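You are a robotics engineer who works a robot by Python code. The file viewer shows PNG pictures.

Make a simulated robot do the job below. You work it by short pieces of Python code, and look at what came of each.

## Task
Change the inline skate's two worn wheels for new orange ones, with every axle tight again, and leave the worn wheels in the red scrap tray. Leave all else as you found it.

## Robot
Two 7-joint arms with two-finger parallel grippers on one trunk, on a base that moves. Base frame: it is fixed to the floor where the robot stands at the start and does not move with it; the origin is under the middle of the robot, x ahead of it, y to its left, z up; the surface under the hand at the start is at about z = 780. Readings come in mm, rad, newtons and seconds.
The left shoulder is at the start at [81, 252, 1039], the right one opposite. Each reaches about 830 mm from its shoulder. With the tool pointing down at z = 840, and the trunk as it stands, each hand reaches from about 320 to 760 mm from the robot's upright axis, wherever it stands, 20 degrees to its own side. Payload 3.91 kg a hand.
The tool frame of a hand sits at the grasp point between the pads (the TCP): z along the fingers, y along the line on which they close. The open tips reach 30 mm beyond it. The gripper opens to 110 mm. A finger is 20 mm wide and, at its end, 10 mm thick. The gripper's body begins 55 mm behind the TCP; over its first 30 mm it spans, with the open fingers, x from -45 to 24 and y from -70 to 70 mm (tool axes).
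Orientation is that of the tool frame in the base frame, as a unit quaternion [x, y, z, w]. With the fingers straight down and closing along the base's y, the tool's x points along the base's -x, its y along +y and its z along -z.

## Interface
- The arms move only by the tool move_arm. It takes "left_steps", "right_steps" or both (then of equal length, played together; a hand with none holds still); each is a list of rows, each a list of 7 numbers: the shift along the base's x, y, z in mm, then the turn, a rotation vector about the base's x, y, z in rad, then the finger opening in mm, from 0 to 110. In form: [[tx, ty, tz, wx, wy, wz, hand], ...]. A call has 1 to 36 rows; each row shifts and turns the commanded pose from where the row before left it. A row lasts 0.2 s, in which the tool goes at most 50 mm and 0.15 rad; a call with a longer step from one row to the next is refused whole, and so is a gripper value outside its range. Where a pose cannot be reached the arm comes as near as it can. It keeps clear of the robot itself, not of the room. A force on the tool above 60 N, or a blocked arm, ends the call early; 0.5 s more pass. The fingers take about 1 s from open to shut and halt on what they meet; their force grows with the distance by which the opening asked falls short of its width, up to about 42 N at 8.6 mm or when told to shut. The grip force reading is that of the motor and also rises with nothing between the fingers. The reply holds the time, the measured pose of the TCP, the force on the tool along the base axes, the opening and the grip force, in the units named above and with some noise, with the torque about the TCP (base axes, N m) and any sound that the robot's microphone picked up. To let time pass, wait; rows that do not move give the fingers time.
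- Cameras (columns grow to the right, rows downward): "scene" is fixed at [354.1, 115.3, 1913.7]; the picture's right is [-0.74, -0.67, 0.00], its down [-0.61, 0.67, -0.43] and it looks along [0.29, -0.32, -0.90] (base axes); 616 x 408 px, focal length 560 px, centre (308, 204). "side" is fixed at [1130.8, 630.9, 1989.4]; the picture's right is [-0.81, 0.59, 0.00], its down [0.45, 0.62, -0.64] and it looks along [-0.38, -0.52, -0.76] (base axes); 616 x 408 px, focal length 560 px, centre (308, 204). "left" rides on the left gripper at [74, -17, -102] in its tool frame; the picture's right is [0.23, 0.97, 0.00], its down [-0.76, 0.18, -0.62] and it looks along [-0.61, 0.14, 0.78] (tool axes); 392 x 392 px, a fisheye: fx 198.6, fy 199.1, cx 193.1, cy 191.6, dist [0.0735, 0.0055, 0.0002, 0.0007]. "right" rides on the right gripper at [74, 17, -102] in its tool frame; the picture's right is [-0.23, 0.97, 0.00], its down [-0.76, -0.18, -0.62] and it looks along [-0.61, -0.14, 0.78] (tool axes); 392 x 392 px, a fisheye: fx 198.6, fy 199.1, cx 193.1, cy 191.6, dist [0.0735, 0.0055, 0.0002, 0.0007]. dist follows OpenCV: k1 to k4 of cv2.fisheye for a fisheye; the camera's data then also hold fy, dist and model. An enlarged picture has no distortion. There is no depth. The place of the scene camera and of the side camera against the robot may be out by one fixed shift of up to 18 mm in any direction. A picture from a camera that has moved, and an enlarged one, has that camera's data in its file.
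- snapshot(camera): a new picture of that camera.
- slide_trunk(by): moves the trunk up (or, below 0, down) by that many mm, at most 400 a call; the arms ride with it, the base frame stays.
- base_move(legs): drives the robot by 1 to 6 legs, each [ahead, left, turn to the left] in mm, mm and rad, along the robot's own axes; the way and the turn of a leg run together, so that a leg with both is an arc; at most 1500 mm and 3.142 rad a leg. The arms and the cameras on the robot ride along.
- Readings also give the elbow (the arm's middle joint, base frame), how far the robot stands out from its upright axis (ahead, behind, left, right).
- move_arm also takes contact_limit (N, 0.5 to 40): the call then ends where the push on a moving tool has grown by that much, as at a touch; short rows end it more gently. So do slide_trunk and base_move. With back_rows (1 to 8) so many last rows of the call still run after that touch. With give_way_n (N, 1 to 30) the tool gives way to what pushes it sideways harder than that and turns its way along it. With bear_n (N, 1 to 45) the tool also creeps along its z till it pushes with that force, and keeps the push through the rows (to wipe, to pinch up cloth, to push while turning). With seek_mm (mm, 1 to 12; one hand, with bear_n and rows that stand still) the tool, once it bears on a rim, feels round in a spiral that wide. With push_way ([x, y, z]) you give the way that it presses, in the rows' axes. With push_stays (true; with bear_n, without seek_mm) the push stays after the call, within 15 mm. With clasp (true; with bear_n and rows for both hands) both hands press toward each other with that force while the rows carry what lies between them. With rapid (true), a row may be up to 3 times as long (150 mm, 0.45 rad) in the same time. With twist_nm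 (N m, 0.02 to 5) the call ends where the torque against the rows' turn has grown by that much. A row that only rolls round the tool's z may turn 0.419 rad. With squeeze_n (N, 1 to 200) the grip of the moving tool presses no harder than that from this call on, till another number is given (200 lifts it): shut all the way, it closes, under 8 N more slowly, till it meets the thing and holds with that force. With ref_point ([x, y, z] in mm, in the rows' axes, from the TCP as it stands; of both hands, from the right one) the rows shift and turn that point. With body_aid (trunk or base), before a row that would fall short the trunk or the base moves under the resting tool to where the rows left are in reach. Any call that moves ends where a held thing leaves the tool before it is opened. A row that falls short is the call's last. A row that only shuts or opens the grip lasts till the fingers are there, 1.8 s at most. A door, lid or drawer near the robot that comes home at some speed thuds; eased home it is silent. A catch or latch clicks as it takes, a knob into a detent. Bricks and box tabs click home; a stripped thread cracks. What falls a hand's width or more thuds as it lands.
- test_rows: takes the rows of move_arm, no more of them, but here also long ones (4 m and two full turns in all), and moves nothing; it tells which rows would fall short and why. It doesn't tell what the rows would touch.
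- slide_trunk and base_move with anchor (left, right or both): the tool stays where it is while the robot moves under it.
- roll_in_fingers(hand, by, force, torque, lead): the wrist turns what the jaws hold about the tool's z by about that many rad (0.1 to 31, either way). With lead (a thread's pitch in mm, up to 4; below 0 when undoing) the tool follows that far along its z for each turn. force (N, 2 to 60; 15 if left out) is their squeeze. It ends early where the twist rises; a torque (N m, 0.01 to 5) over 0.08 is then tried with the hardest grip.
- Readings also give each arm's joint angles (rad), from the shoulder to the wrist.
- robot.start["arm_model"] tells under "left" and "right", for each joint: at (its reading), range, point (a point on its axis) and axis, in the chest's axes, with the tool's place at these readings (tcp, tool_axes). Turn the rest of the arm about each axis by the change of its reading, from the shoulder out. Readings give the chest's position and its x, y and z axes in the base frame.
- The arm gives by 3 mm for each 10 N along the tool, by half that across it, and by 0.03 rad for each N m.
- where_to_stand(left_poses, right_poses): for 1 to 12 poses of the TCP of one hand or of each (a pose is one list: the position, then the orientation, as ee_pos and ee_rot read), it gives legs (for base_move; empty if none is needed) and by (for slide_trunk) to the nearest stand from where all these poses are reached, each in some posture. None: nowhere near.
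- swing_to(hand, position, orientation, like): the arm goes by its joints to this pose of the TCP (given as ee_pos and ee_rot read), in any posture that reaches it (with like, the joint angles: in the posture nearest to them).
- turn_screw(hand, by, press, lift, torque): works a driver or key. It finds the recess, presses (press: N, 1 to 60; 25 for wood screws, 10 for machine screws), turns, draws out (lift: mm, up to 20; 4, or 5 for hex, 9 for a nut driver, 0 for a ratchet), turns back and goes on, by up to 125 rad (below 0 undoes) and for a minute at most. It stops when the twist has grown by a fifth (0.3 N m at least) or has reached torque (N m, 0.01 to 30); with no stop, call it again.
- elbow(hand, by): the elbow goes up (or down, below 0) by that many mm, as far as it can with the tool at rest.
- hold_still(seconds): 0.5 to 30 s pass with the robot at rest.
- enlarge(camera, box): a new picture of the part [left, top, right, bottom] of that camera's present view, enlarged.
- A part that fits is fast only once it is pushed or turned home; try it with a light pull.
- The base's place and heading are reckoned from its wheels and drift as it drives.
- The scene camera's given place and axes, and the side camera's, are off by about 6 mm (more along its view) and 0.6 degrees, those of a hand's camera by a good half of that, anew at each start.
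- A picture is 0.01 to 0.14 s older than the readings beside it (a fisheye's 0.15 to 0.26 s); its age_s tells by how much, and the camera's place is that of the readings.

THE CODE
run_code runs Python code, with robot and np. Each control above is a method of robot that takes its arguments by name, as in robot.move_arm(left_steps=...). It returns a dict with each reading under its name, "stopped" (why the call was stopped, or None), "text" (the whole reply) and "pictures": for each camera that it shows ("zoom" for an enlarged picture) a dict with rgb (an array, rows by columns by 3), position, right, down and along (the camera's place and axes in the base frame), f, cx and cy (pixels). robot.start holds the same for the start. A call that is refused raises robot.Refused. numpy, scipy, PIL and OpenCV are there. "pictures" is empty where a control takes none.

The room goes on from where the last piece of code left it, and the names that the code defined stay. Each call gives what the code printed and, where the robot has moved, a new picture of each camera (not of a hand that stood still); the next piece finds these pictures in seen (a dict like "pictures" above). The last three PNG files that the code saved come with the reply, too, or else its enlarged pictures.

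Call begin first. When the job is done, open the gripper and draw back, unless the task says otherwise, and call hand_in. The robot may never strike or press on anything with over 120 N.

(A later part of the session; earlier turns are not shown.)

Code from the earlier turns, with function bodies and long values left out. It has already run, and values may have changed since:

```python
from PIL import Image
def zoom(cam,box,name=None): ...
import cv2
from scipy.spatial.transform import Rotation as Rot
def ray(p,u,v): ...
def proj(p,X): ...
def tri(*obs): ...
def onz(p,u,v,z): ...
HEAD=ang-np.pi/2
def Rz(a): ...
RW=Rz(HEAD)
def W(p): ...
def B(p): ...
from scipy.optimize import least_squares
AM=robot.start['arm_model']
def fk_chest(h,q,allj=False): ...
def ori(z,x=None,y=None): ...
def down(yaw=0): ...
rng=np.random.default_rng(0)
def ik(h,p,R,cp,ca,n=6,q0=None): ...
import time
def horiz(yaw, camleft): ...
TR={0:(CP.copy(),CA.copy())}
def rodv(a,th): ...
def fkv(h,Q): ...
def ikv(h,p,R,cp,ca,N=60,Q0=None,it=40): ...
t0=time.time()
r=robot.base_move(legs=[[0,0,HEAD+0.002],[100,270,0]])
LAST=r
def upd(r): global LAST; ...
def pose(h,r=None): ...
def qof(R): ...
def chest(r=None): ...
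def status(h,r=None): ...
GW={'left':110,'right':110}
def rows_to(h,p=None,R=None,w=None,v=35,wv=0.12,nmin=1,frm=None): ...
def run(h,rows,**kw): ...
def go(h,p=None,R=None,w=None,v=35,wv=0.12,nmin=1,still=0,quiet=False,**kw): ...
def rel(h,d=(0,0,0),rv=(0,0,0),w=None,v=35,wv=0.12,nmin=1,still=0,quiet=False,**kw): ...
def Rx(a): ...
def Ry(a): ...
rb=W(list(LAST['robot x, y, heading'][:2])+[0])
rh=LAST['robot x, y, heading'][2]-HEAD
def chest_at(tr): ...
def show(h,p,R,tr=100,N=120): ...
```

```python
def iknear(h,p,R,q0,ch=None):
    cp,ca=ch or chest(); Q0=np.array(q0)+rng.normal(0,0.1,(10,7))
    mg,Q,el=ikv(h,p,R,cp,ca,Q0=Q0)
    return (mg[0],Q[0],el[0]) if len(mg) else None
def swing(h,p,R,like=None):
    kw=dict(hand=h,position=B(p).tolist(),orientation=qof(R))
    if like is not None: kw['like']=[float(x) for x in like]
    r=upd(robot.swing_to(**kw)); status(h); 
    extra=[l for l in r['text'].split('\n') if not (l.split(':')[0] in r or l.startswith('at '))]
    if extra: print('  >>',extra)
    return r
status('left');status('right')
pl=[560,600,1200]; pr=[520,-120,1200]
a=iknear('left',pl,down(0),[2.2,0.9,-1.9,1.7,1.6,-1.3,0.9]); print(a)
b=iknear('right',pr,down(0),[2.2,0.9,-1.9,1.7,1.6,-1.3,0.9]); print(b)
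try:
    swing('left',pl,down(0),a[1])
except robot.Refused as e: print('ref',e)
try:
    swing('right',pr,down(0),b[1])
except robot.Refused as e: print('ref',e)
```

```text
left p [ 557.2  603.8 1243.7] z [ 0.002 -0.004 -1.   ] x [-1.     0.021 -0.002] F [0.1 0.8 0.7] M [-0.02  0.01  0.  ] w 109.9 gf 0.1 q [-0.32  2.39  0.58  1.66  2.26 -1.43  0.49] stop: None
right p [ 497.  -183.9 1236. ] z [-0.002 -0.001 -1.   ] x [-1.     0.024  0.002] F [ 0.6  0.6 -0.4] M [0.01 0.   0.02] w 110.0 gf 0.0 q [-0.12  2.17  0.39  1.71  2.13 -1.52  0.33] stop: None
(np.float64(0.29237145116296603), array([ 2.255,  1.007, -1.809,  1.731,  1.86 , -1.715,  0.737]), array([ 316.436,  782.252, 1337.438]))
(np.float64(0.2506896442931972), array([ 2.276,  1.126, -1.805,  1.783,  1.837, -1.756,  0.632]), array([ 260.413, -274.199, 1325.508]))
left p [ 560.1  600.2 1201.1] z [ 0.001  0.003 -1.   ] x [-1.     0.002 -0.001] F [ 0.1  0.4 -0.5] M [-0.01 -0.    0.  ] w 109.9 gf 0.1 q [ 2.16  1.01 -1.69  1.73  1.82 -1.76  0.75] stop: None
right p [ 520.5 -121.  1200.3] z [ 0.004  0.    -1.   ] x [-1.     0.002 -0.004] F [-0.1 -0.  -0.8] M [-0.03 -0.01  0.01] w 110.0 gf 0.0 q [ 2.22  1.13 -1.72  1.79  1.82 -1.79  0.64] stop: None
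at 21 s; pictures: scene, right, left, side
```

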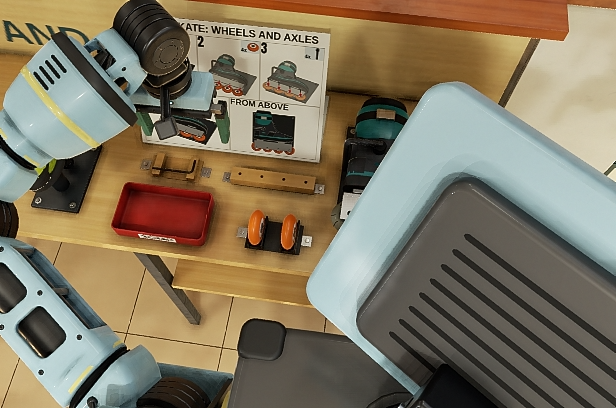

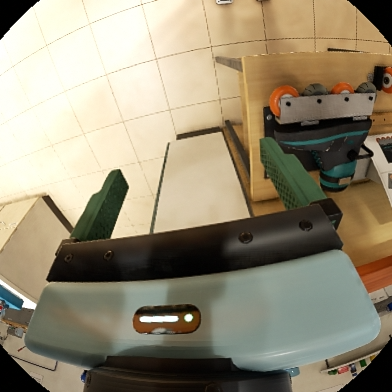

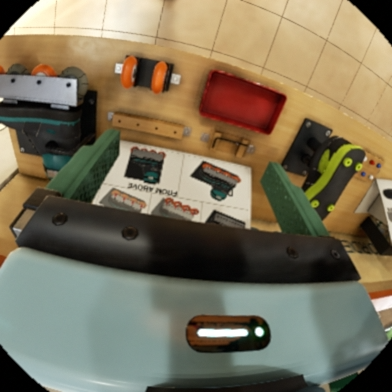

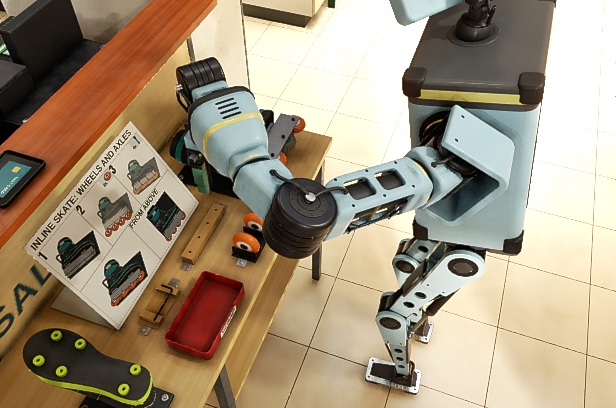

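```python
r=upd(robot.slide_trunk(by=-90)); print(r['trunk travel left (down, up)'])
go('left',[600,300,1080],down(0))
go('left',[600,300,960],down(0),still=2)
r=robot.enlarge(camera='left',box=[60,30,320,250]); print(r['text']); print({a:b for a,b in r['pictures']['zoom'].items() if a!='rgb'}, r['pictures']['zoom']['rgb'].shape)
r=robot.snapshot(camera='left'); print(r['text']); print({a:b for a,b in r['pictures']['left'].items() if a!='rgb'})
```

```text
[-410.0, 104.0]
left p [ 603.5  296.  1078.4] z [ 0.001  0.003 -1.   ] x [-1.    -0.003 -0.001] F [ 0.   0.4 -0.5] M [-0.01  0.02 -0.01] w 109.9 gf 0.1 q [ 2.21  0.3  -1.48  1.56  1.76 -1.72  1.31] stop: None
left p [597.3 301.1 960.4] z [-0.001  0.002 -1.   ] x [-1.     0.     0.001] F [ 0.6 -0.   0.3] M [-0.02 -0.02  0.02] w 109.9 gf 0.0 q [ 2.07  0.34 -1.61  1.66  1.61 -1.54  1.35] stop: None
1.08 times; it has an f, cx and cy of its own
{'position': array([ 527.6, -273.7, 1064.2]), 'right': array([ 0.68 ,  0.733, -0.001]), 'down': array([ 0.573, -0.532,  0.624]), 'along': array([ 0.457, -0.425, -0.782]), 'f': 213.7, 'cx': 202.0, 'cy': 281.7, 'age_s': 0.19} (392, 392, 3)
taken
{'position': array([ 527.6, -273.7, 1064.2]), 'right': array([ 0.68 ,  0.733, -0.001]), 'down': array([ 0.573, -0.532,  0.624]), 'along': array([ 0.457, -0.425, -0.782]), 'f': 198.6, 'cx': 193.1, 'cy': 191.6, 'fy': 199.1, 'dist': array([0.073, 0.005, 0.   , 0.001]), 'model': 'fisheye', 'age_s': 0.19}
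at 26 s; pictures: scene, right, left, side, 025_zoom.png
```

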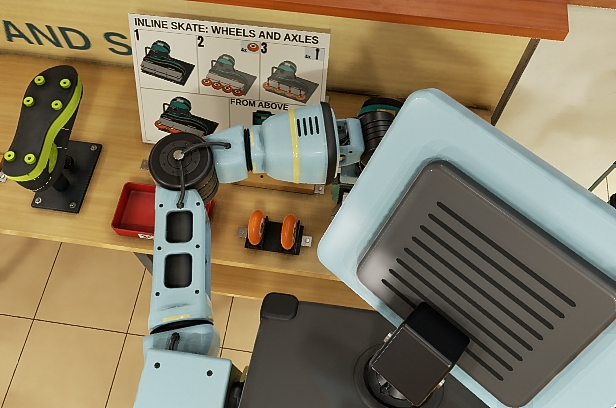

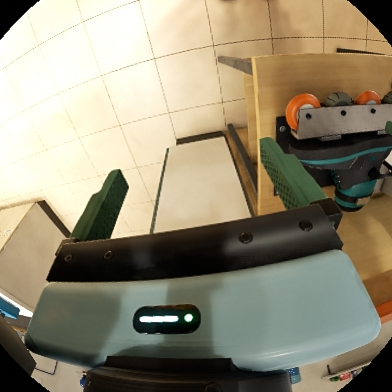

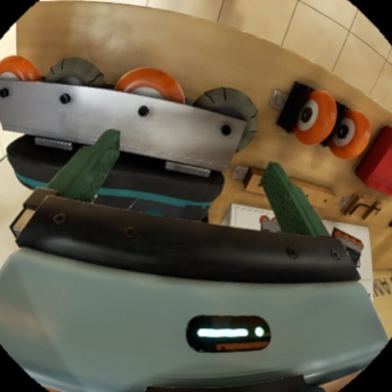

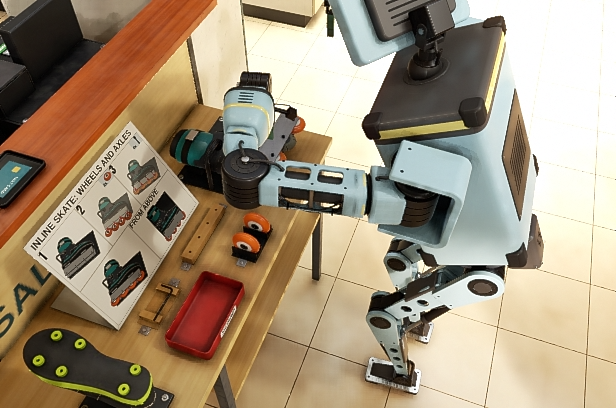

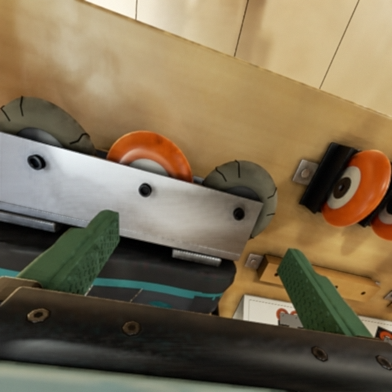

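```python
from PIL import ImageDraw
def go(h,p=None,R=None,w=None,v=35,wv=0.12,nmin=1,still=2,quiet=False,fix=0,**kw):
    rows=rows_to(h,p,R,w,v,wv,nmin)
    rows=rows+[[0,0,0,0,0,0,rows[-1][6]]]*still
    r=run(h,rows,**kw)
    for k in range(fix):
        if r['stopped']: break
        p1,R1=pose(h)
        if (p is None or np.linalg.norm(p1-p)<0.6) and (R is None or Rot.from_matrix(R@R1.T).magnitude()<0.004): break
        rows=rows_to(h,p,R,w,v,wv); r=run(h,rows+[[0,0,0,0,0,0,rows[-1][6]]]*2)
    if not quiet: status(h)
    return r
CAL={'left':np.zeros(6),'right':np.zeros(6)}
def wcam(p,cam=None,cal=None):
    q=dict(p); Rc=RW.T@np.column_stack([p['right'],p['down'],p['along']]); o=W(p['position'])
    U,_,Vt=np.linalg.svd(Rc); Rc=U@Vt
    c=cal if cal is not None else CAL.get(cam,np.zeros(6))
    o=o+Rc@c[:3]; Rc=Rc@Rot.from_rotvec(c[3:6]).as_matrix()
    q.update(position=o,right=Rc[:,0],down=Rc[:,1],along=Rc[:,2],raw=p,cam=cam); return q
def snap(cam):
    r=robot.snapshot(camera=cam); return wcam(r['pictures'][cam],cam)
def zat(cam,X,half=33,s=None):
    s=s or snap(cam); u,v=proj(s,X); H,Wd=s['rgb'].shape[:2]
    hx=half*Wd/H
    u=np.clip(u,hx,Wd-hx); v=np.clip(v,half,H-half)
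    r=robot.enlarge(camera=cam,box=[int(round(u-hx)),int(round(v-half)),int(round(u+hx)),int(round(v+half))])
    q=wcam(r['pictures']['zoom'],cam); q['state']=LAST; return q
NI=[0]
def save(ims,name=None,cols=3,scale=1):
    ims=[Image.fromarray(i['rgb']) if isinstance(i,dict) else (Image.fromarray(i) if isinstance(i,np.ndarray) else i) for i in ims]
    if scale!=1: ims=[i.resize((int(i.width*scale),int(i.height*scale)),Image.BICUBIC) for i in ims]
    w=max(i.width for i in ims); h=max(i.height for i in ims); c=min(cols,len(ims)); rr=(len(ims)+c-1)//c
    M=Image.new('RGB',(w*c,h*rr))
    for k,i in enumerate(ims): M.paste(i,((k%c)*w,(k//c)*h))
    NI[0]+=1; M.save(name or 'm%03d.png'%NI[0])
s=snap('left')
SC=np.array([onz(s,226,130,865),onz(s,143,110,865),onz(s,65,98,865),onz(s,5,92,865)]); print(SC)
zs=[zat('left',X,s=s) for X in SC[:3]]
print([(z['f'],z['cx'],z['cy'],z['along']) for z in zs])
save(zs)
```

```text
[[588.308 334.667 865.   ]
 [585.786 246.304 865.   ]
 [584.289 158.36  865.   ]
 [582.075  71.626 865.   ]]
[(1041.1, 6.8, 541.9, array([ 0.608,  0.14 , -0.782])), (943.8, 464.8, 626.2, array([ 0.608,  0.14 , -0.782])), (650.4, 731.7, 590.8, array([ 0.608,  0.14 , -0.782]))]
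at 26 s; pictures: m001.png
```

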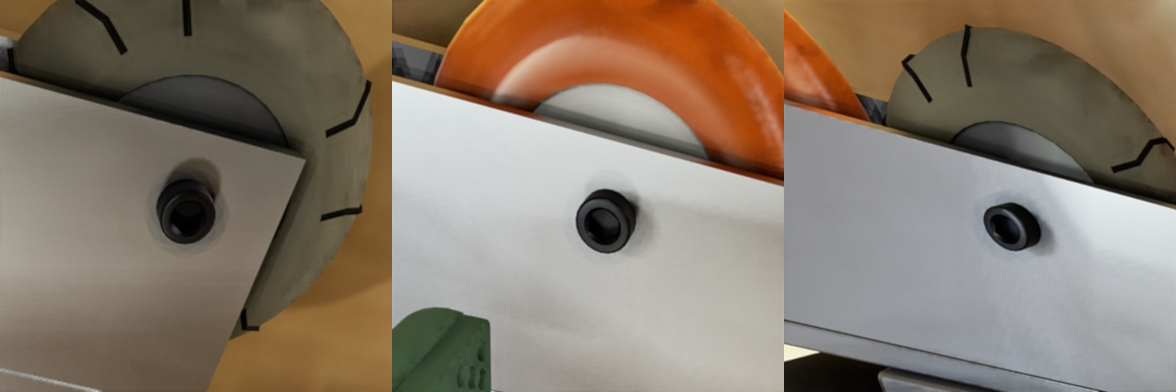

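```python
from scipy import ndimage as ndi
def headblob(z,X,thr=None,dbg=False):
    g=z['rgb'].astype(float).mean(2); u,v=proj(z,X)
    dist=(np.array(X)-z['position'])@z['along']; rp=5*z['f']/dist
    yy,xx=np.mgrid[:g.shape[0],:g.shape[1]]
    roi=np.hypot(xx-u,yy-v)<rp*3.2
    gs=ndi.gaussian_filter(g,0.7)
    bg=np.percentile(gs[roi],70); dk=np.percentile(gs[roi],4)
    t=thr or dk+0.33*(bg-dk)
    m=ndi.binary_fill_holes(ndi.binary_closing((gs<t)&roi,iterations=2))
    m=ndi.binary_opening(m,iterations=max(1,int(rp/4)))
    L,n=ndi.label(m)
    if n==0: return None
    best=None
    for i in range(1,n+1):
        k=L==i; a=k.sum(); c=np.array([xx[k].mean(),yy[k].mean()])
        if a<0.6*np.pi*rp**2 or a>2.6*np.pi*rp**2: continue
        d=np.hypot(*(c-[u,v]))
        if best is None or d<best[0]: best=(d,c+0.5,k)
    return best
def crop(z,c,hs=70,mask=None,sc=1):
    im=z['rgb'].copy()
    if mask is not None: im[mask&~ndi.binary_erosion(mask)]=(255,0,0)
    I=Image.fromarray(im).crop((int(c[0]-hs),int(c[1]-hs),int(c[0]+hs),int(c[1]+hs)))
    return I.resize((I.width*sc,I.height*sc),Image.BICUBIC)
SC=np.array([onz(s,226,130,877),onz(s,143,110,877),onz(s,65,98,877),onz(s,5,92,877)])
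OBS={'left':[],'right':[]}
def collect(h,idx=(0,1,2,3)):
    s=snap(h); out=[]
    for i in idx:
        u,v=proj(s,SC[i])
        if not(35<u<357 and 35<v<190): continue
        z=zat(h,SC[i],s=s,half=28); b=headblob(z,SC[i])
        if b is None: continue
        OBS[h].append((i,z,b[1])); out.append(crop(z,b[1],mask=b[2]))
    return out
ims=collect('left')
for p,R in [([585,335,965],down(0.9)),([585,300,965],down(-0.9)),([570,290,975],down(-1.6)),([590,200,965],down(0)),([575,250,975],Ry(-0.4)@down(0)),([590,330,975],Rx(-0.4)@down(0.3))]:
    go('left',p,R,still=3); ims+=collect('left')
save(ims,cols=7)
print([o[0] for o in OBS['left']])
```

```text
left p [586.4 336.  965.7] z [ 0.004 -0.005 -1.   ] x [-0.623 -0.782  0.002] F [0.4 0.6 0. ] M [-0.04 -0.01  0.02] w 109.9 gf 0.1 q [ 2.06  0.45 -1.6   1.77  1.6  -1.54  2.25] stop: None
left p [584.1 300.7 965.4] z [-0.     0.004 -1.   ] x [-0.62   0.785  0.003] F [0.8 0.3 0.9] M [ 0.02  0.01 -0.01] w 109.9 gf 0.0 q [ 2.05  0.34 -1.58  1.7   1.6  -1.57  0.48] stop: None
left p [571.2 291.2 976.7] z [ 0.  0. -1.] x [0.029 1.    0.   ] F [0.7 0.1 0.5] M [-0.02  0.04  0.01] w 109.9 gf 0.0 q [ 2.08  0.33 -1.58  1.74  1.62 -1.57 -0.16] stop: None
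left p [589.4 197.5 965.6] z [ 0.007  0.004 -1.   ] x [-1.    -0.007 -0.007] F [ 0.6 -0.4 -0.1] M [ 0.01 -0.02  0.  ] w 109.9 gf 0.2 q [ 2.06  0.04 -1.59  1.42  1.61 -1.56  1.41] stop: None
left p [576.2 249.2 973.2] z [ 0.381 -0.006 -0.924] x [-0.924 -0.001 -0.381] F [1.3 1.4 0.1] M [ 0.04 -0.    0.01] w 109.9 gf 0.0 q [ 2.15  0.23 -1.7   1.88  1.27 -1.48  1.71] stop: None
left p [591.6 332.1 974.6] z [ 0.006 -0.388 -0.922] x [-0.957 -0.268  0.107] F [-1.   0.9 -0.6] M [-0.01 -0.04 -0.05] w 109.9 gf 0.0 q [ 1.98  0.63 -1.49  1.86  1.68 -1.25  1.52] stop: None
[0, 1, 2, 0, 1, 0, 1, 0, 1, 0, 1, 2, 3, 0, 1, 2, 3, 0, 1, 2, 3]
at 41 s; pictures: scene, left, side, m002.png
```

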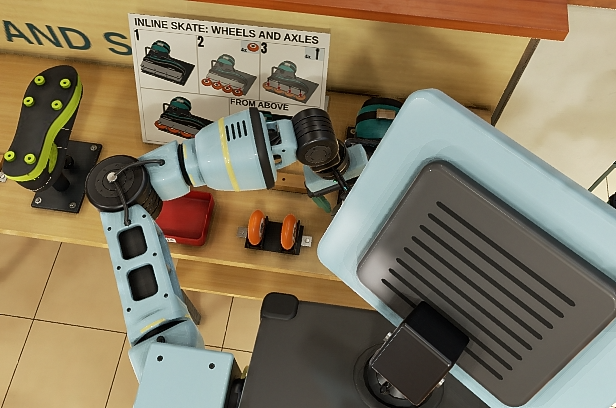

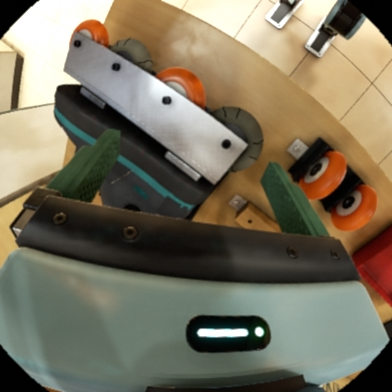

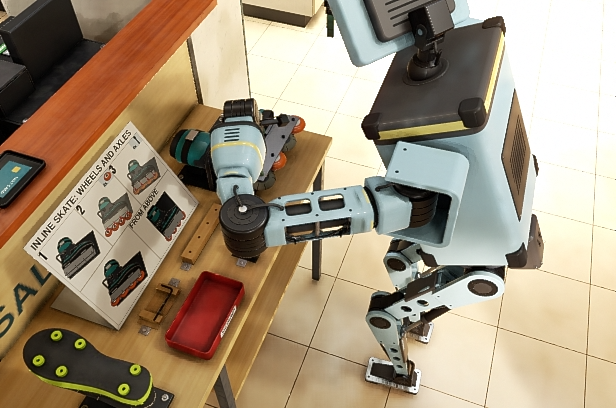

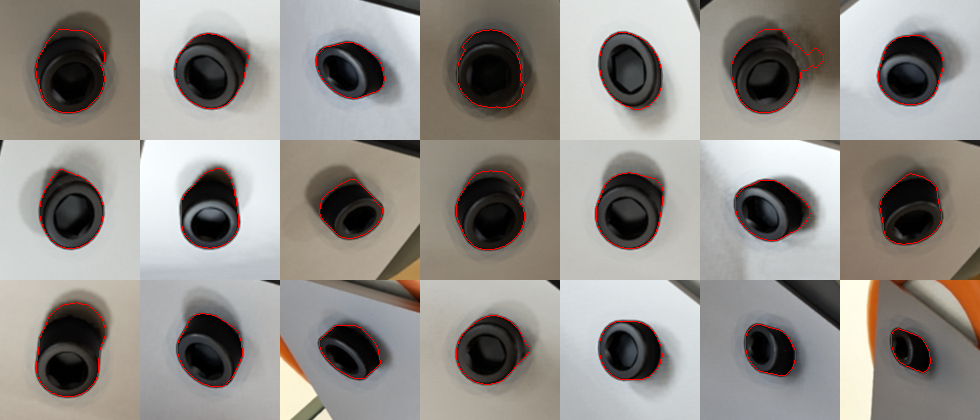

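```python
def projN(p,X):
    c=(np.asarray(X,float)-p['position'])@np.column_stack([p['right'],p['down'],p['along']])
    if p.get('model')=='fisheye':
        r=np.hypot(c[...,0],c[...,1]); th=np.arctan2(r,c[...,2]); k=p['dist']
        td=th*(1+k[0]*th**2+k[1]*th**4+k[2]*th**6+k[3]*th**8)
        return np.stack([p['cx']+p['f']*td*c[...,0]/r,p['cy']+p['fy']*td*c[...,1]/r],-1)
    return np.stack([p['cx']+p['f']*c[...,0]/c[...,2],p['cy']+p.get('fy',p['f'])*c[...,1]/c[...,2]],-1)
def rect(z,C,half=12,res=0.1,e_r=(0,-1,0),e_d=(-1,0,0),hv=None):
    # picture on a plane through C; default: seen from above, bench depth up, left to the left
    a=np.arange(-half,half+1e-6,res); b=a if hv is None else np.arange(-hv,hv+1e-6,res)
    A,Bq=np.meshgrid(a,b)
    X=np.array(C,float)+A[...,None]*np.array(e_r,float)+Bq[...,None]*np.array(e_d,float)
    uv=(projN(z,X)-0.5).astype(np.float32)
    return cv2.remap(z['rgb'],uv[...,0],uv[...,1],cv2.INTER_CUBIC)
def ringfit(z,C,half=12,res=0.1,search=5,ro=4.95,ri=3.1):
    im=rect(z,C,half,res); g=ndi.gaussian_filter(np.log(im.astype(float).mean(2)+15),1.2)
    n=g.shape[0]; c0=(n-1)/2
    away=np.array(C)[:2]-z['position'][:2]; aa=np.arctan2(-away[0],-away[1])
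    th=np.linspace(0,2*np.pi,72,endpoint=False); far=np.cos(th-aa)>-0.1
    def samp(cx,cy,r): return ndi.map_coordinates(g,[cy[...,None]+r/res*np.sin(th),cx[...,None]+r/res*np.cos(th)],order=1,mode='nearest')
    def score(cx,cy):
        o=np.clip(samp(cx,cy,ro+0.25)-samp(cx,cy,ro-0.25),-0.5,0.5)
        i=np.clip(samp(cx,cy,ri+0.3)-samp(cx,cy,ri-0.3),-0.3,0.3)
        return o[...,far].mean(-1)+1.5*i.mean(-1)
    a=np.arange(-search,search+.01,0.2)/res+c0; CX,CY=np.meshgrid(a,a); sc=score(CX,CY); k=np.unravel_index(sc.argmax(),sc.shape)
    a=np.arange(-3,3.01,0.25); CX,CY=np.meshgrid(a+CX[k],a+CY[k]); sc=score(CX,CY); k=np.unravel_index(sc.argmax(),sc.shape)
    cx,cy=CX[k],CY[k]
    X=np.array(C,float)+np.array([-(cy-c0)*res,-(cx-c0)*res,0])
    im=np.clip(im.astype(float)**0.7*255**0.3,0,255).astype(np.uint8)
    for r_ in (ro,ri):
        for t in th[::3]: im[int(np.clip(round(cy+r_/res*np.sin(t)),0,n-1)),int(np.clip(round(cx+r_/res*np.cos(t)),0,n-1))]=(255,0,0)
    return X,proj(z,X),im,sc.max()
ims=[];O2=[]
for i,z,c in OBS['left']:
    C=onz(z,c[0],c[1],877)+[0,0,3]
    X,uv,im,sc=ringfit(z,C,half=8,search=3); ims.append(im); O2.append((i,z,uv))
save(ims,cols=7)
def bundle(obs,cam,prior=True):
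    def f(x):
        e=[]
        for i,z,uv in obs:
            q=wcam(z['raw'],cal=x[:6]); X=x[6+3*i:9+3*i]
            o,d=ray(q,*uv); v=X-o; v=v-d*(v@d); e+=list(v)
        return np.r_[e,x[:3]/3*0.3,x[3:6]/0.006*0.3]
    s=least_squares(f,np.r_[np.zeros(6),SC.ravel()],x_scale=np.r_[1,1,1,.005,.005,.005,np.ones(12)])
    cov=np.linalg.pinv(s.jac.T@s.jac)*0.3**2
    print('cal',s.x[:6].round(4),'sd',np.sqrt(np.diag(cov))[:9].round(4)); print(s.x[6:].reshape(-1,3)); print('res',np.linalg.norm(s.fun[:-6].reshape(-1,3),axis=1).round(2))
    return s.x
x=bundle(O2,'left')
```

```text
cal [-1.627  0.115  9.864 -0.001 -0.003  0.008] sd [0.516 0.706 0.468 0.003 0.002 0.002 0.18  0.171 0.504]
[[588.822 329.769 879.863]
 [586.67  250.946 879.893]
 [584.069 171.536 880.059]
 [581.437  93.374 880.977]]
res [0.11 0.27 0.28 0.2  0.87 1.02 0.86 0.9  0.97 0.19 0.12 0.28 0.16 0.19 0.21 0.29 0.2  0.22 0.22 0.17 0.18]
at 41 s; pictures: m003.png
```

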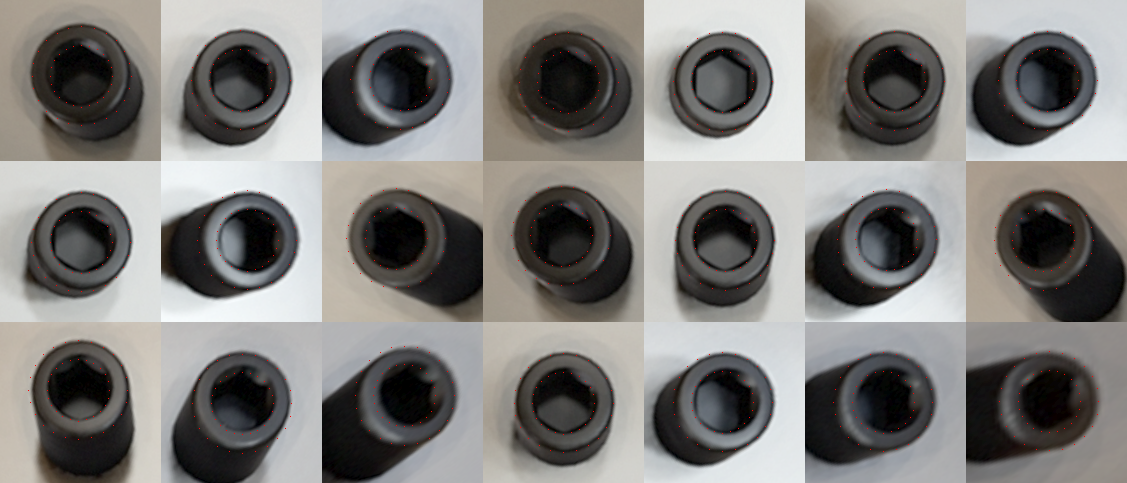

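```python
SC=x[6:].reshape(-1,3).copy(); CAL['left']=x[:6].copy()
def collect(h,idx=(0,1,2,3),store=None):
    s=snap(h); out=[]
    for i in idx:
        u,v=proj(s,SC[i])
        if not(40<u<352 and 35<v<185): continue
        z=zat(h,SC[i],s=s,half=28)
        X,uv,im,sc=ringfit(z,SC[i],half=11,search=5)
        if sc<0.45: print('weak',i,sc); continue
        store.append((i,z,uv)); out.append(im); print('   ',i,(X-SC[i]).round(2)[:2],round(sc,2))
    return out
go('left',[590,290,1040],down(0),still=3)
for k in range(3):
    r=upd(robot.hold_still(seconds=0.5)); status('left'); print(snap('left')['position'])
ims=collect('left',store=O2)
for p,R in [([590,200,1040],down(0)),([540,250,945],down(0)),([590,250,935],down(0)),([590,330,935],down(0)),([590,330,935],down(-0.7)),([590,330,935],down(0.7))]:
    go('left',p,R,still=4); ims+=collect('left',store=O2)
save(ims,cols=7,scale=0.7)
x=bundle(O2,'left')
```

```text
left p [ 589.   290.4 1040.2] z [-0.003  0.005 -1.   ] x [-1.     0.     0.003] F [-0.1 -0.   0.3] M [ 0.02 -0.01  0.  ] w 109.9 gf 0.0 q [ 2.19  0.3  -1.54  1.63  1.74 -1.64  1.36] stop: None
left p [ 589.   290.4 1040.2] z [-0.004  0.003 -1.   ] x [-1.     0.     0.004] F [0.1 0.  0.6] M [-0.01 -0.    0.  ] w 109.9 gf 0.0 q [ 2.19  0.3  -1.54  1.63  1.74 -1.64  1.36] stop: None
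[ 519.938  270.747 1135.253]
left p [ 589.   290.6 1040.2] z [-0.004  0.003 -1.   ] x [-1.     0.     0.004] F [-0.4  0.3 -1.3] M [-0.01  0.01 -0.03] w 109.9 gf 0.2 q [ 2.19  0.3  -1.54  1.63  1.74 -1.64  1.36] stop: None
[ 519.992  270.831 1135.251]
left p [ 589.   290.6 1040.1] z [-0.004  0.003 -1.   ] x [-1.     0.     0.004] F [-0.1  0.3 -0.3] M [0.02 0.02 0.05] w 109.9 gf 0.2 q [ 2.19  0.3  -1.54  1.63  1.74 -1.64  1.36] stop: None
[ 520.048  270.914 1135.251]
    0 [ 0.35 -1.18] 0.85
    1 [ 0.23 -1.4 ] 0.95
    2 [ 0.73 -0.85] 0.95
    3 [ 0.67 -0.83] 0.95
left p [ 587.1  199.2 1041. ] z [ 0.002  0.001 -1.   ] x [-1.    -0.003 -0.002] F [-0.1  0.2  0.2] M [-0.01 -0.03 -0.02] w 109.9 gf 0.0 q [ 2.2   0.04 -1.54  1.39  1.73 -1.64  1.39] stop: None
    0 [-0.05 -1.43] 0.81
    1 [-0.62 -1.83] 0.8
    2 [-0.42 -1.53] 0.92
    3 [-0.17 -2.05] 0.95
left p [542.4 252.  943.8] z [ 0.002  0.001 -1.   ] x [-1.    -0.003 -0.002] F [-0.3  0.4 -0.8] M [0.03 0.02 0.  ] w 109.9 gf 0.2 q [ 2.08  0.22 -1.67  1.75  1.61 -1.48  1.55] stop: None
    1 [-0.88 -0.03] 0.93
weak 2 0.23424195534739392
left p [590.  247.4 936.3] z [ 0.  0. -1.] x [-1.     0.009  0.   ] F [-1.1 -0.1  0. ] M [ 0.    0.   -0.02] w 109.9 gf 0.1 q [ 2.05  0.18 -1.67  1.56  1.6  -1.48  1.39] stop: None
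    0 [ 0.65 -0.52] 0.64
    1 [ 0.25 -0.85] 0.94
    2 [ 0.65 -0.68] 0.95
left p [592.  330.8 932.8] z [ 0.003  0.004 -1.   ] x [-1.     0.    -0.003] F [-0.1  0.9 -0.1] M [-0.02 -0.02  0.  ] w 109.9 gf 0.0 q [ 2.04  0.42 -1.68  1.74  1.58 -1.47  1.34] stop: None
    0 [-0.48  1.32] 0.93
    1 [-0.4   1.42] 0.95
left p [588.8 329.7 936.5] z [-0.008  0.001 -1.   ] x [-0.769  0.639  0.007] F [0.1 0.4 0.1] M [-0.04  0.01  0.02] w 109.9 gf 0.0 q [ 2.04  0.42 -1.66  1.74  1.58 -1.48  0.65] stop: None
    0 [-1.1   2.02] 0.95
    1 [-1.27  2.25] 0.94
left p [591.1 330.3 936.5] z [ 0.004  0.002 -1.   ] x [-0.767 -0.642 -0.004] F [ 0.9 -0.7  0.5] M [-0.02  0.01  0.  ] w 109.9 gf 0.0 q [ 2.05  0.42 -1.68  1.74  1.58 -1.47  2.05] stop: None
    0 [ 0.58 -0.52] 0.72
    1 [ 0.38 -0.25] 0.95
cal [-2.762  0.217  8.66  -0.004  0.003  0.011] sd [0.271 0.381 0.356 0.002 0.001 0.001 0.142 0.138 0.437]
[[589.114 330.247 879.71 ]
 [587.029 250.678 879.216]
 [584.611 170.814 879.488]
 [582.389  91.574 879.107]]
res [0.2  0.36 0.15 0.38 0.83 1.43 1.25 0.49 0.91 1.04 1.   0.87 0.68 0.53 0.34 0.12 0.3  0.28 0.21 0.55 0.18 0.92 0.88 0.58 0.46 0.19 0.73 0.72 0.79 0.38 0.78
 0.72 0.77 0.86 0.83 1.56 1.41 0.99 0.67]
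at 56 s; pictures: scene, left, side, m004.png
```

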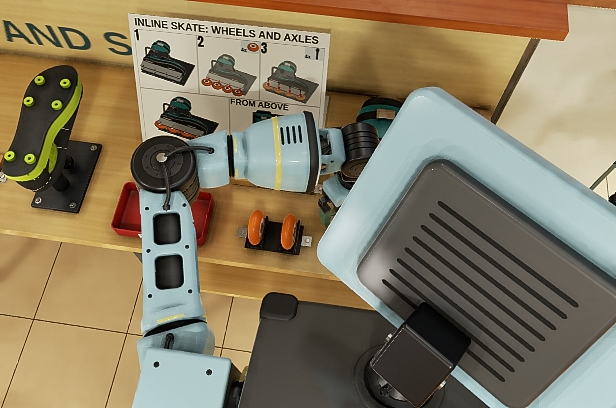

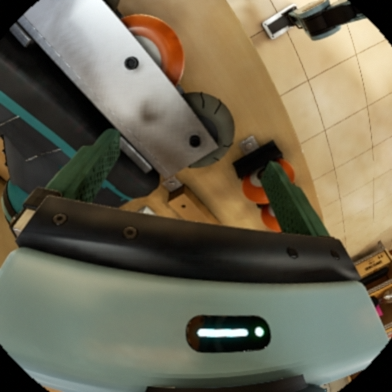

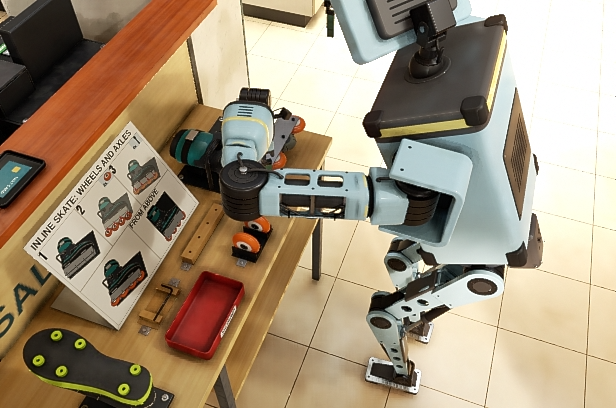

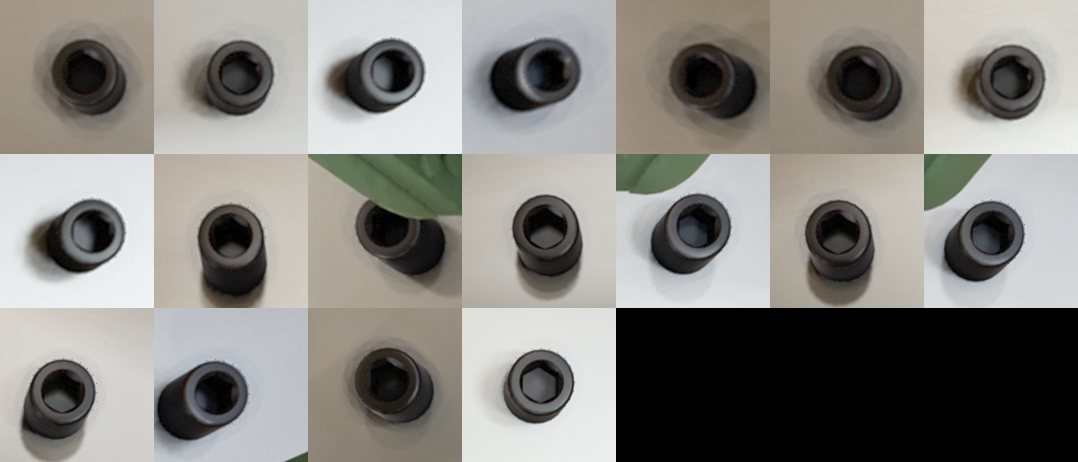

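```python
SC=x[6:].reshape(-1,3).copy(); CAL['left']=x[:6].copy()
CMD={h:pose(h) for h in ('left','right')}
def sync(h): CMD[h]=pose(h)
def run(h,rows,**kw):
    r=None
    for i in range(0,len(rows),36):
        rr=rows[i:i+36]
        r=upd(robot.move_arm(**{h+'_steps':rr},**kw))
        GW[h]=rr[-1][6]
        extra=[l for l in r['text'].split('\n') if not (l.split(':')[0] in r or l.startswith('at '))]
        if extra: print('  >>',extra)
        p,R=CMD[h]
        for a in rr:
            p=p+W(a[:3]); R=Rot.from_rotvec(W(a[3:6])).as_matrix()@R
        CMD[h]=(p,R)
        if r['stopped'] or any(k in kw for k in ('bear_n','give_way_n','ref_point')) or np.linalg.norm(p-pose(h)[0])>12: sync(h)
        if r['stopped']: print('STOPPED',r['stopped']); break
    return r
def go(h,p=None,R=None,w=None,v=35,wv=0.12,nmin=1,still=2,quiet=False,fix=0,**kw):
    rows=rows_to(h,p,R,w,v,wv,nmin,frm=CMD[h])
    rows=rows+[[0,0,0,0,0,0,rows[-1][6]]]*still
    r=run(h,rows,**kw)
    for k in range(fix):
        if r['stopped']: break
        p1,R1=pose(h)
        if (p is None or np.linalg.norm(p1-p)<0.5) and (R is None or Rot.from_matrix(R@R1.T).magnitude()<0.004): break
        rows=rows_to(h,p,R,w,v,wv); r=run(h,rows+[[0,0,0,0,0,0,rows[-1][6]]]*2)
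    if not quiet: status(h)
    return r
_sw=swing
def swing(h,p,R,like=None):
    r=_sw(h,p,R,like); sync(h); return r
def test(h,wps):
    rows=[];frm=CMD[h]
    for p,R in wps:
        rows+=rows_to(h,p,R,v=1e9,wv=3.0,frm=frm); frm=(np.array(p,float),R)
    r=robot.test_rows(**{h+'_steps':rows}); print(r['text']); return r
go('left',[580,340,990],down(0))
go('left',[610,520,930],down(0),still=3)
V1=snap('left'); zr1=zat('left',[550,490,830],half=55,s=V1); zb1=zat('left',[690,500,805],half=60,s=V1)
go('left',[650,745,930],down(0),still=3)
V2=snap('left'); zk1=zat('left',[685,745,800],half=45,s=V2)
save([zr1,zb1,zk1])
```

```text
left p [579.8 338.9 991. ] z [-0.003 -0.004 -1.   ] x [-1.    -0.003  0.003] F [-0.1 -0.1  0.3] M [-0.01 -0.01  0.01] w 109.9 gf 0.0 q [ 2.16  0.46 -1.63  1.8   1.69 -1.54  1.36] stop: None
left p [609.5 520.2 930.6] z [-0.003 -0.004 -1.   ] x [-1.    -0.004  0.003] F [ 0.4 -0.9  0.5] M [0.01 0.01 0.  ] w 109.9 gf 0.1 q [ 2.05  0.89 -1.7   1.84  1.57 -1.46  0.97] stop: None
left p [649.1 744.8 927.8] z [-0.003  0.001 -1.   ] x [-1.    -0.002  0.003] F [ 0.5  0.  -0.2] M [-0.01  0.02  0.02] w 109.9 gf 0.1 q [ 2.    1.13 -1.65  1.4   1.58 -1.48  0.29] stop: None
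at 62 s; pictures: scene, left, side, m005.png
```

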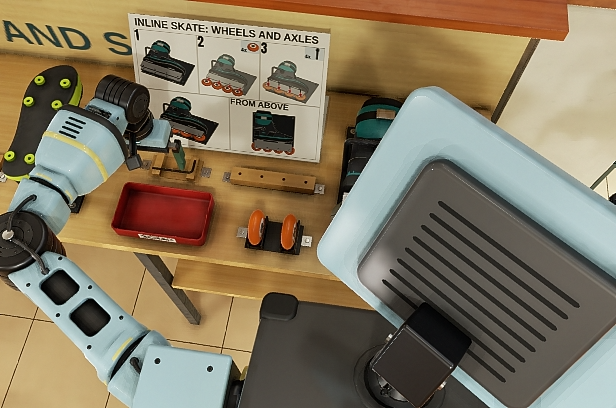

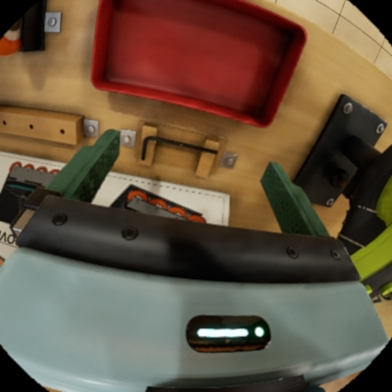

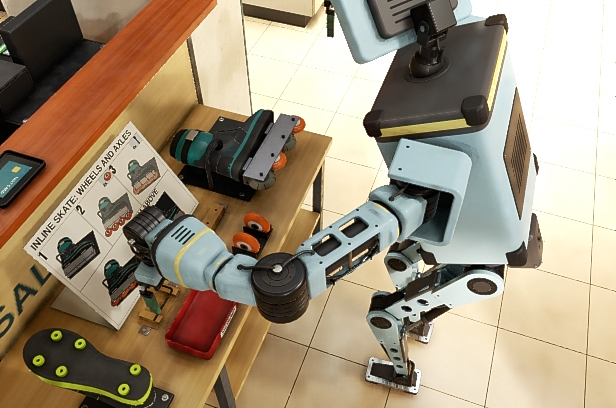

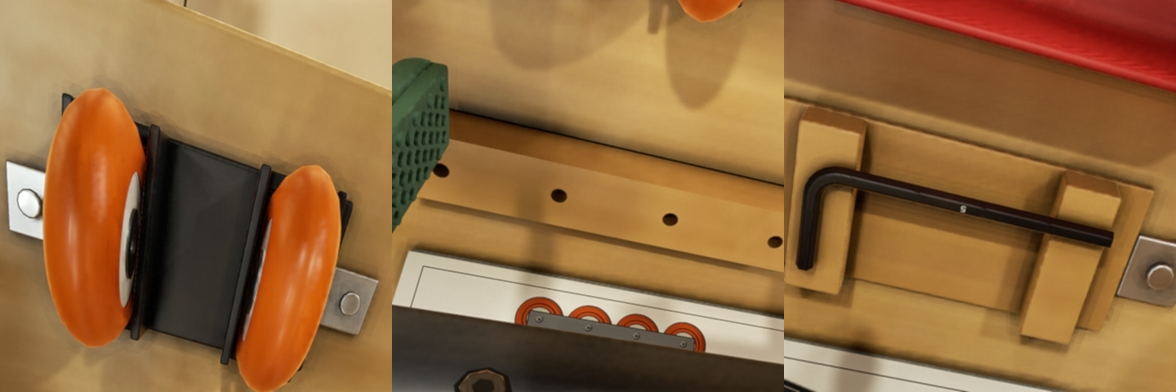

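```python
go('left',[660,760,900],down(np.pi/2),still=3)
V3=snap('left'); zk2=zat('left',[680,745,800],half=55,s=V3)
def tcam(z,h,r=None):
    # camera in the tool frame
    p,R=pose(h,r or z.get('state')); q=dict(z)
    q.update(position=R.T@(z['position']-p),right=R.T@z['right'],down=R.T@z['down'],along=R.T@z['along']); return q
def zbox(cam,box):
    r=robot.enlarge(camera=cam,box=box); q=wcam(r['pictures']['zoom'],cam); q['state']=LAST; return q
FZ={}
FZ[110]=(zbox('left',[70,110,140,180]),zbox('left',[245,145,315,215]))
go('left',w=60,still=5)
FZ[60]=(zbox('left',[110,115,180,185]),zbox('left',[210,135,280,205]))
go('left',w=20,still=5)
FZ[20]=(zbox('left',[150,120,240,210]),)
go('left',w=0,still=5)
FZ[0]=(zbox('left',[150,120,240,210]),)
save([FZ[110][0],FZ[110][1],FZ[60][0],FZ[60][1],FZ[20][0],FZ[0][0]])
save([zk1,zk2],scale=2)
print(tcam(FZ[0][0],'left')['position'])
```

```text
left p [659.  759.4 899.8] z [-0.001 -0.004 -1.   ] x [ 0.    -1.     0.004] F [-1.2 -0.2  0.4] M [ 0.01  0.04 -0.01] w 109.9 gf 0.0 q [ 2.01  1.1  -1.71  1.31  1.61 -1.42  1.8 ] stop: None
left p [659.  759.4 899.7] z [-0.001 -0.004 -1.   ] x [ 0.    -1.     0.004] F [1.4 0.1 0. ] M [ 0.01  0.02 -0.04] w 59.8 gf 0.0 q [ 2.01  1.1  -1.72  1.31  1.61 -1.42  1.8 ] stop: None
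left p [659.  759.4 899.7] z [-0.001 -0.004 -1.   ] x [ 0.    -1.     0.004] F [-0.8  0.2  0.2] M [ 0.   -0.01  0.03] w 19.9 gf 0.1 q [ 2.01  1.1  -1.72  1.31  1.61 -1.42  1.8 ] stop: None
left p [659.  759.4 899.7] z [-0.001 -0.004 -1.   ] x [ 0.    -1.     0.004] F [ 1.1  0.2 -0.4] M [-0.01  0.01 -0.01] w 0.0 gf 32.5 q [ 2.01  1.1  -1.72  1.31  1.61 -1.42  1.8 ] stop: None
[ 67.482 -17.851 -96.302]
at 71 s; pictures: scene, left, side, m006.png, m007.png
```

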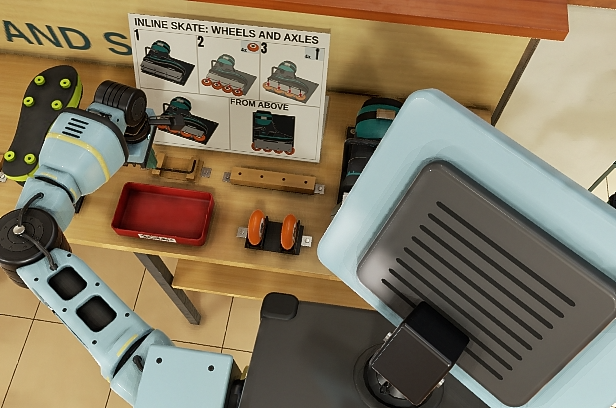

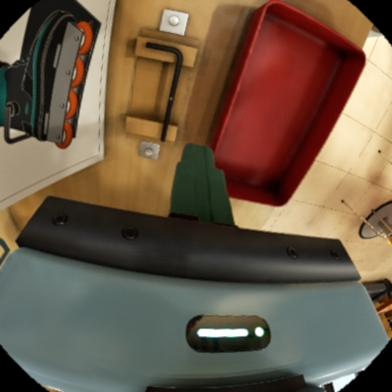

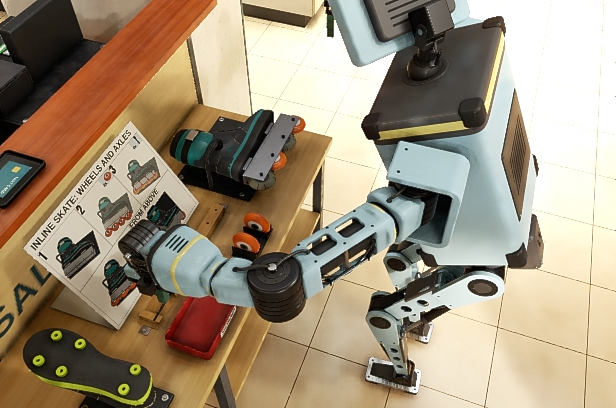

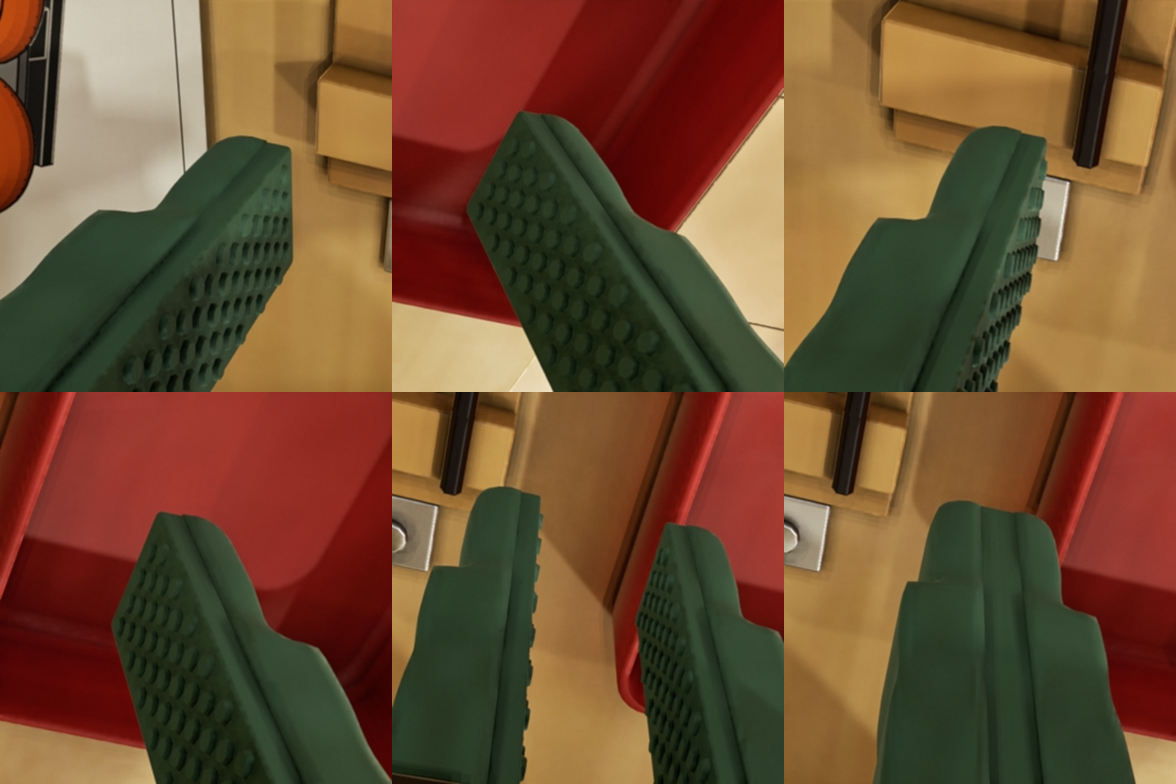

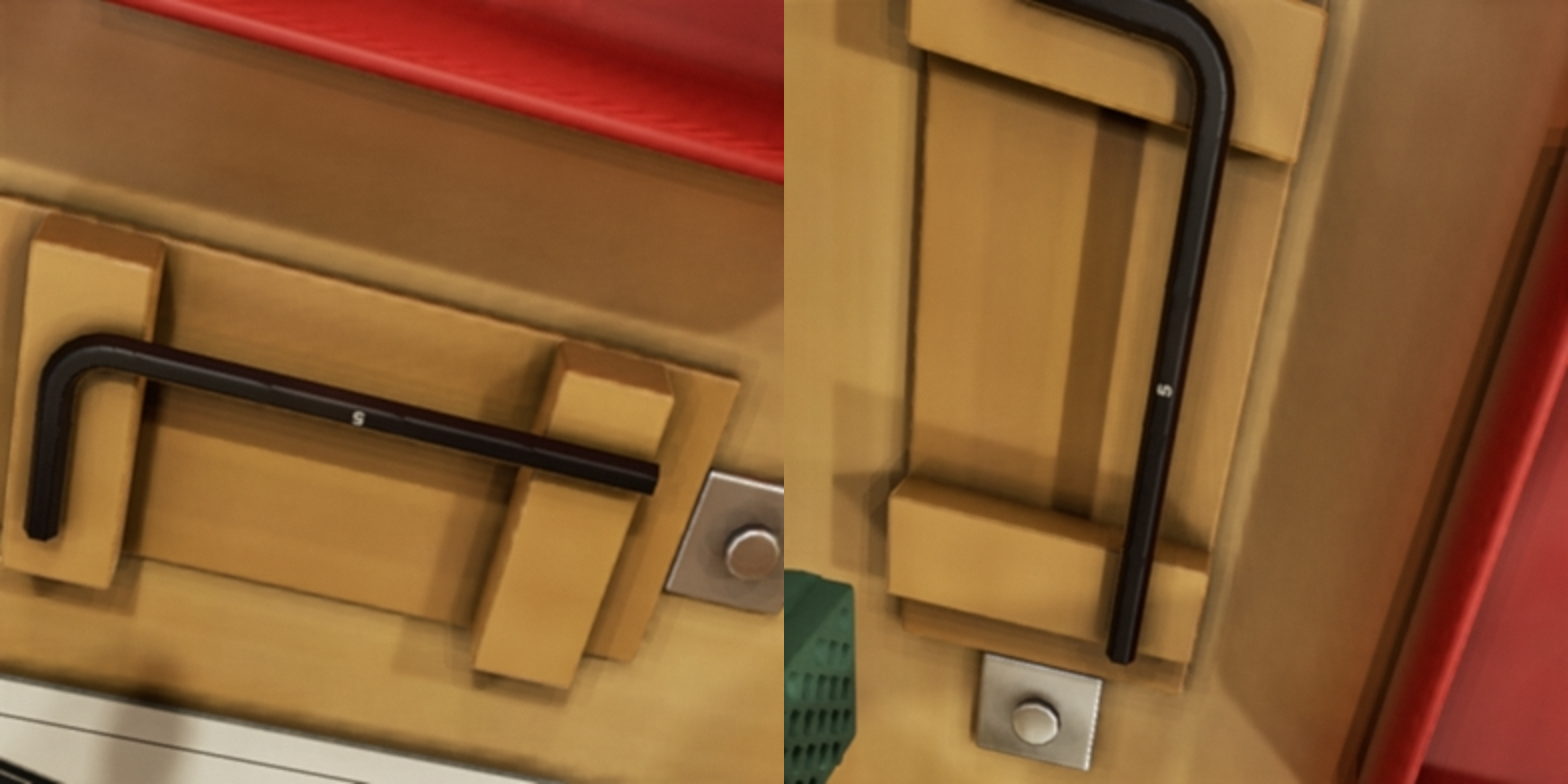

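```python
fo=[(FZ[110][0],290,147,-55,1),(FZ[110][0],291,265,-55,-1),(FZ[110][1],131,111,55,1),(FZ[110][1],75,210,55,-1),(FZ[60][0],262,137,-29.9,1),(FZ[60][1],160,121,29.9,1),(FZ[60][1],112,230,29.9,-1),(FZ[20][0],147,103,-10,1),(FZ[20][0],276,130,10,1)]
def fingerfit(fo,h):
    def f(x):
        e=[]
        for z,u,v,y,sx in fo:
            q=tcam(z,h); o,d=ray(q,u,v); X=np.array([x[0]+sx*x[1],x[2]+y+np.sign(y)*x[3],x[4]]); X=Rot.from_rotvec([x[5],0,x[6]]).apply(X); w=X-o; e+=list(w-d*(w@d))
        return np.r_[e,x[5]*20,x[6]*20]
    s=least_squares(f,[0,10,0,0,30,0,0]); print('xc,halfw,yc,gap,ztip,rx,rz',s.x.round(3),np.linalg.norm(s.fun[:-2].reshape(-1,3),axis=1).round(2)); return s.x
fx=fingerfit(fo,'left')
for n,a,b in [('5',(358,417),(1165-784,390)),('tip',(657,479),(1121-784,660)),('blk a',(670,396),(1207-784,572)),('blk b',(475,670),(890-784,497)),('blk c',(569,688),(889-784,595)),('blk d',(152,267),(1293-784,163)),('bolt',(753,553),(1036-784,724)),('plate',(739,379),(1187-784,664))]:
    X,e=tri((zk1,a[0]/2,a[1]/2),(zk2,b[0]/2,b[1]/2)); print(n,X.round(1),e.round(2))
```

```text
xc,halfw,yc,gap,ztip,rx,rz [-0.056  9.799  0.894  0.966 30.334 -0.004  0.   ] [0.13 0.3  0.25 0.18 0.19 0.28 0.53 0.16 0.06]
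5 [685.6 738.3 802.3] [0.81 0.81]
tip [686.7 785.6 799.6] [0.78 0.78]
blk a [675.8 779.  786.3] [8.45 8.45]
blk b [728.8 766.4 797.1] [1.18 1.18]
blk c [728.6 783.1 797.9] [0.87 0.87]
blk d [672.2 705.6 796.5] [0.58 0.58]
bolt [702.4 808.9 786.9] [0.76 0.76]
plate [675.4 796.3 778.2] [3.36 3.36]
at 71 s; pictures: none, as the robot has not moved
```

```python
def bundle2(obs,fo,h,x0=None):
    views=[];vi=[]
    for i,z,uv in obs:
        k=tuple(np.round(z['raw']['position']/3))
        m=[j for j,zz in enumerate(views) if np.linalg.norm(zz-z['raw']['position'])<1]
        if not m: views.append(np.array(z['raw']['position'])); m=[len(views)-1]
        vi.append(m[0])
    nv=len(views)
    def f(x):
        e=[]; pv=x[20:].reshape(nv,6)
        for (i,z,uv),j in zip(obs,vi):
            q=wcam(z['raw'],cal=x[:6]); X=x[6+3*i:9+3*i]
            o,d=ray(q,*uv); o=o+pv[j,:3]; d=d+np.cross(pv[j,3:],d); v=X-o; v=v-d*(v@d)/(d@d); e+=list(v/0.15)
        for z,u,v,y,sx in fo:
            q=tcam(wcam(z['raw'],cal=x[:6]),h,z['state']); o,d=ray(q,u,v); X=np.array([sx*x[18],y+np.sign(y)*x[19],30.0]); w=X-o; e+=list((w-d*(w@d))/0.3)
        return np.r_[e,x[:3]/5,x[3:6]/0.006,pv[:,:3].ravel()/0.8,pv[:,3:].ravel()/0.003]
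    s=least_squares(f,np.r_[CAL[h],SC.ravel(),10,1,np.zeros(6*nv)],x_scale='jac',max_nfev=15)
    print('cal',s.x[:6].round(4),s.x[18:20]); print(s.x[6:18].reshape(-1,3)); print('rms',np.sqrt((s.fun**2).mean()))
    return s.x
x=bundle2(O2,fo,'left'); CAL['left']=x[:6].copy(); SC=x[6:18].reshape(-1,3).copy()
def recal(z):
    q=wcam(z['raw'],z['cam']); 
    if 'state' in z: q['state']=z['state']
    return q
zk1=recal(zk1);zk2=recal(zk2);V3=recal(V3);V2=recal(V2);V1=recal(V1);zb1=recal(zb1);zr1=recal(zr1)
for n,a,b in [('5',(358,417),(1165-784,390)),('tip',(657,479),(1121-784,660)),('blk b',(475,670),(890-784,497)),('blk c',(569,688),(889-784,595)),('blk d',(152,267),(1293-784,163))]:
    X,e=tri((zk1,a[0]/2,a[1]/2),(zk2,b[0]/2,b[1]/2)); print(n,X.round(1),e.round(2))
def grid(im,C,half,res,step=10,hv=None):
    I=Image.fromarray(im); d=ImageDraw.Draw(I); hv=hv or half
    for Y in np.arange(np.ceil((C[1]-half)/step)*step,C[1]+half,step):
        u=(C[1]+half-Y)/res; d.line([(u,0),(u,8)],fill=(0,0,255)); d.text((u+2,8),'%d'%Y,fill=(0,0,255))
        for X in np.arange(np.ceil((C[0]-hv)/step)*step,C[0]+hv,step):
            v=(C[0]+hv-X)/res; d.line([(u-2,v),(u+2,v)],fill=(0,255,255)); d.line([(u,v-2),(u,v+2)],fill=(0,255,255))
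    for X in np.arange(np.ceil((C[0]-hv)/step)*step,C[0]+hv,step):
        v=(C[0]+hv-X)/res; d.text((2,v-5),'%d'%X,fill=(0,0,255))
    return I
def top(z,C,half=60,res=0.2,step=10,hv=None): return grid(rect(z,C,half,res,hv=hv),C,half,res,step,hv)
C=[700,740,800.5]; save([top(zk1,C,hv=40),top(zk2,C,hv=40)])
```

```text
cal [-3.03   0.8    8.39   0.    -0.001  0.008] [9.783 0.946]
[[589.162 329.517 878.684]
 [586.923 249.528 878.878]
 [584.69  169.425 878.911]
 [582.382  90.05  879.624]]
rms 0.49060442413646255
5 [686.6 737.7 800.5] [0.07 0.07]
tip [687.8 785.4 797.9] [0.14 0.14]
blk b [730.3 766.1 795.3] [0.2 0.2]
blk c [730.  782.9 796.2] [0.13 0.13]
blk d [673.2 704.7 794.5] [0.29 0.29]
at 71 s; pictures: m008.png
```

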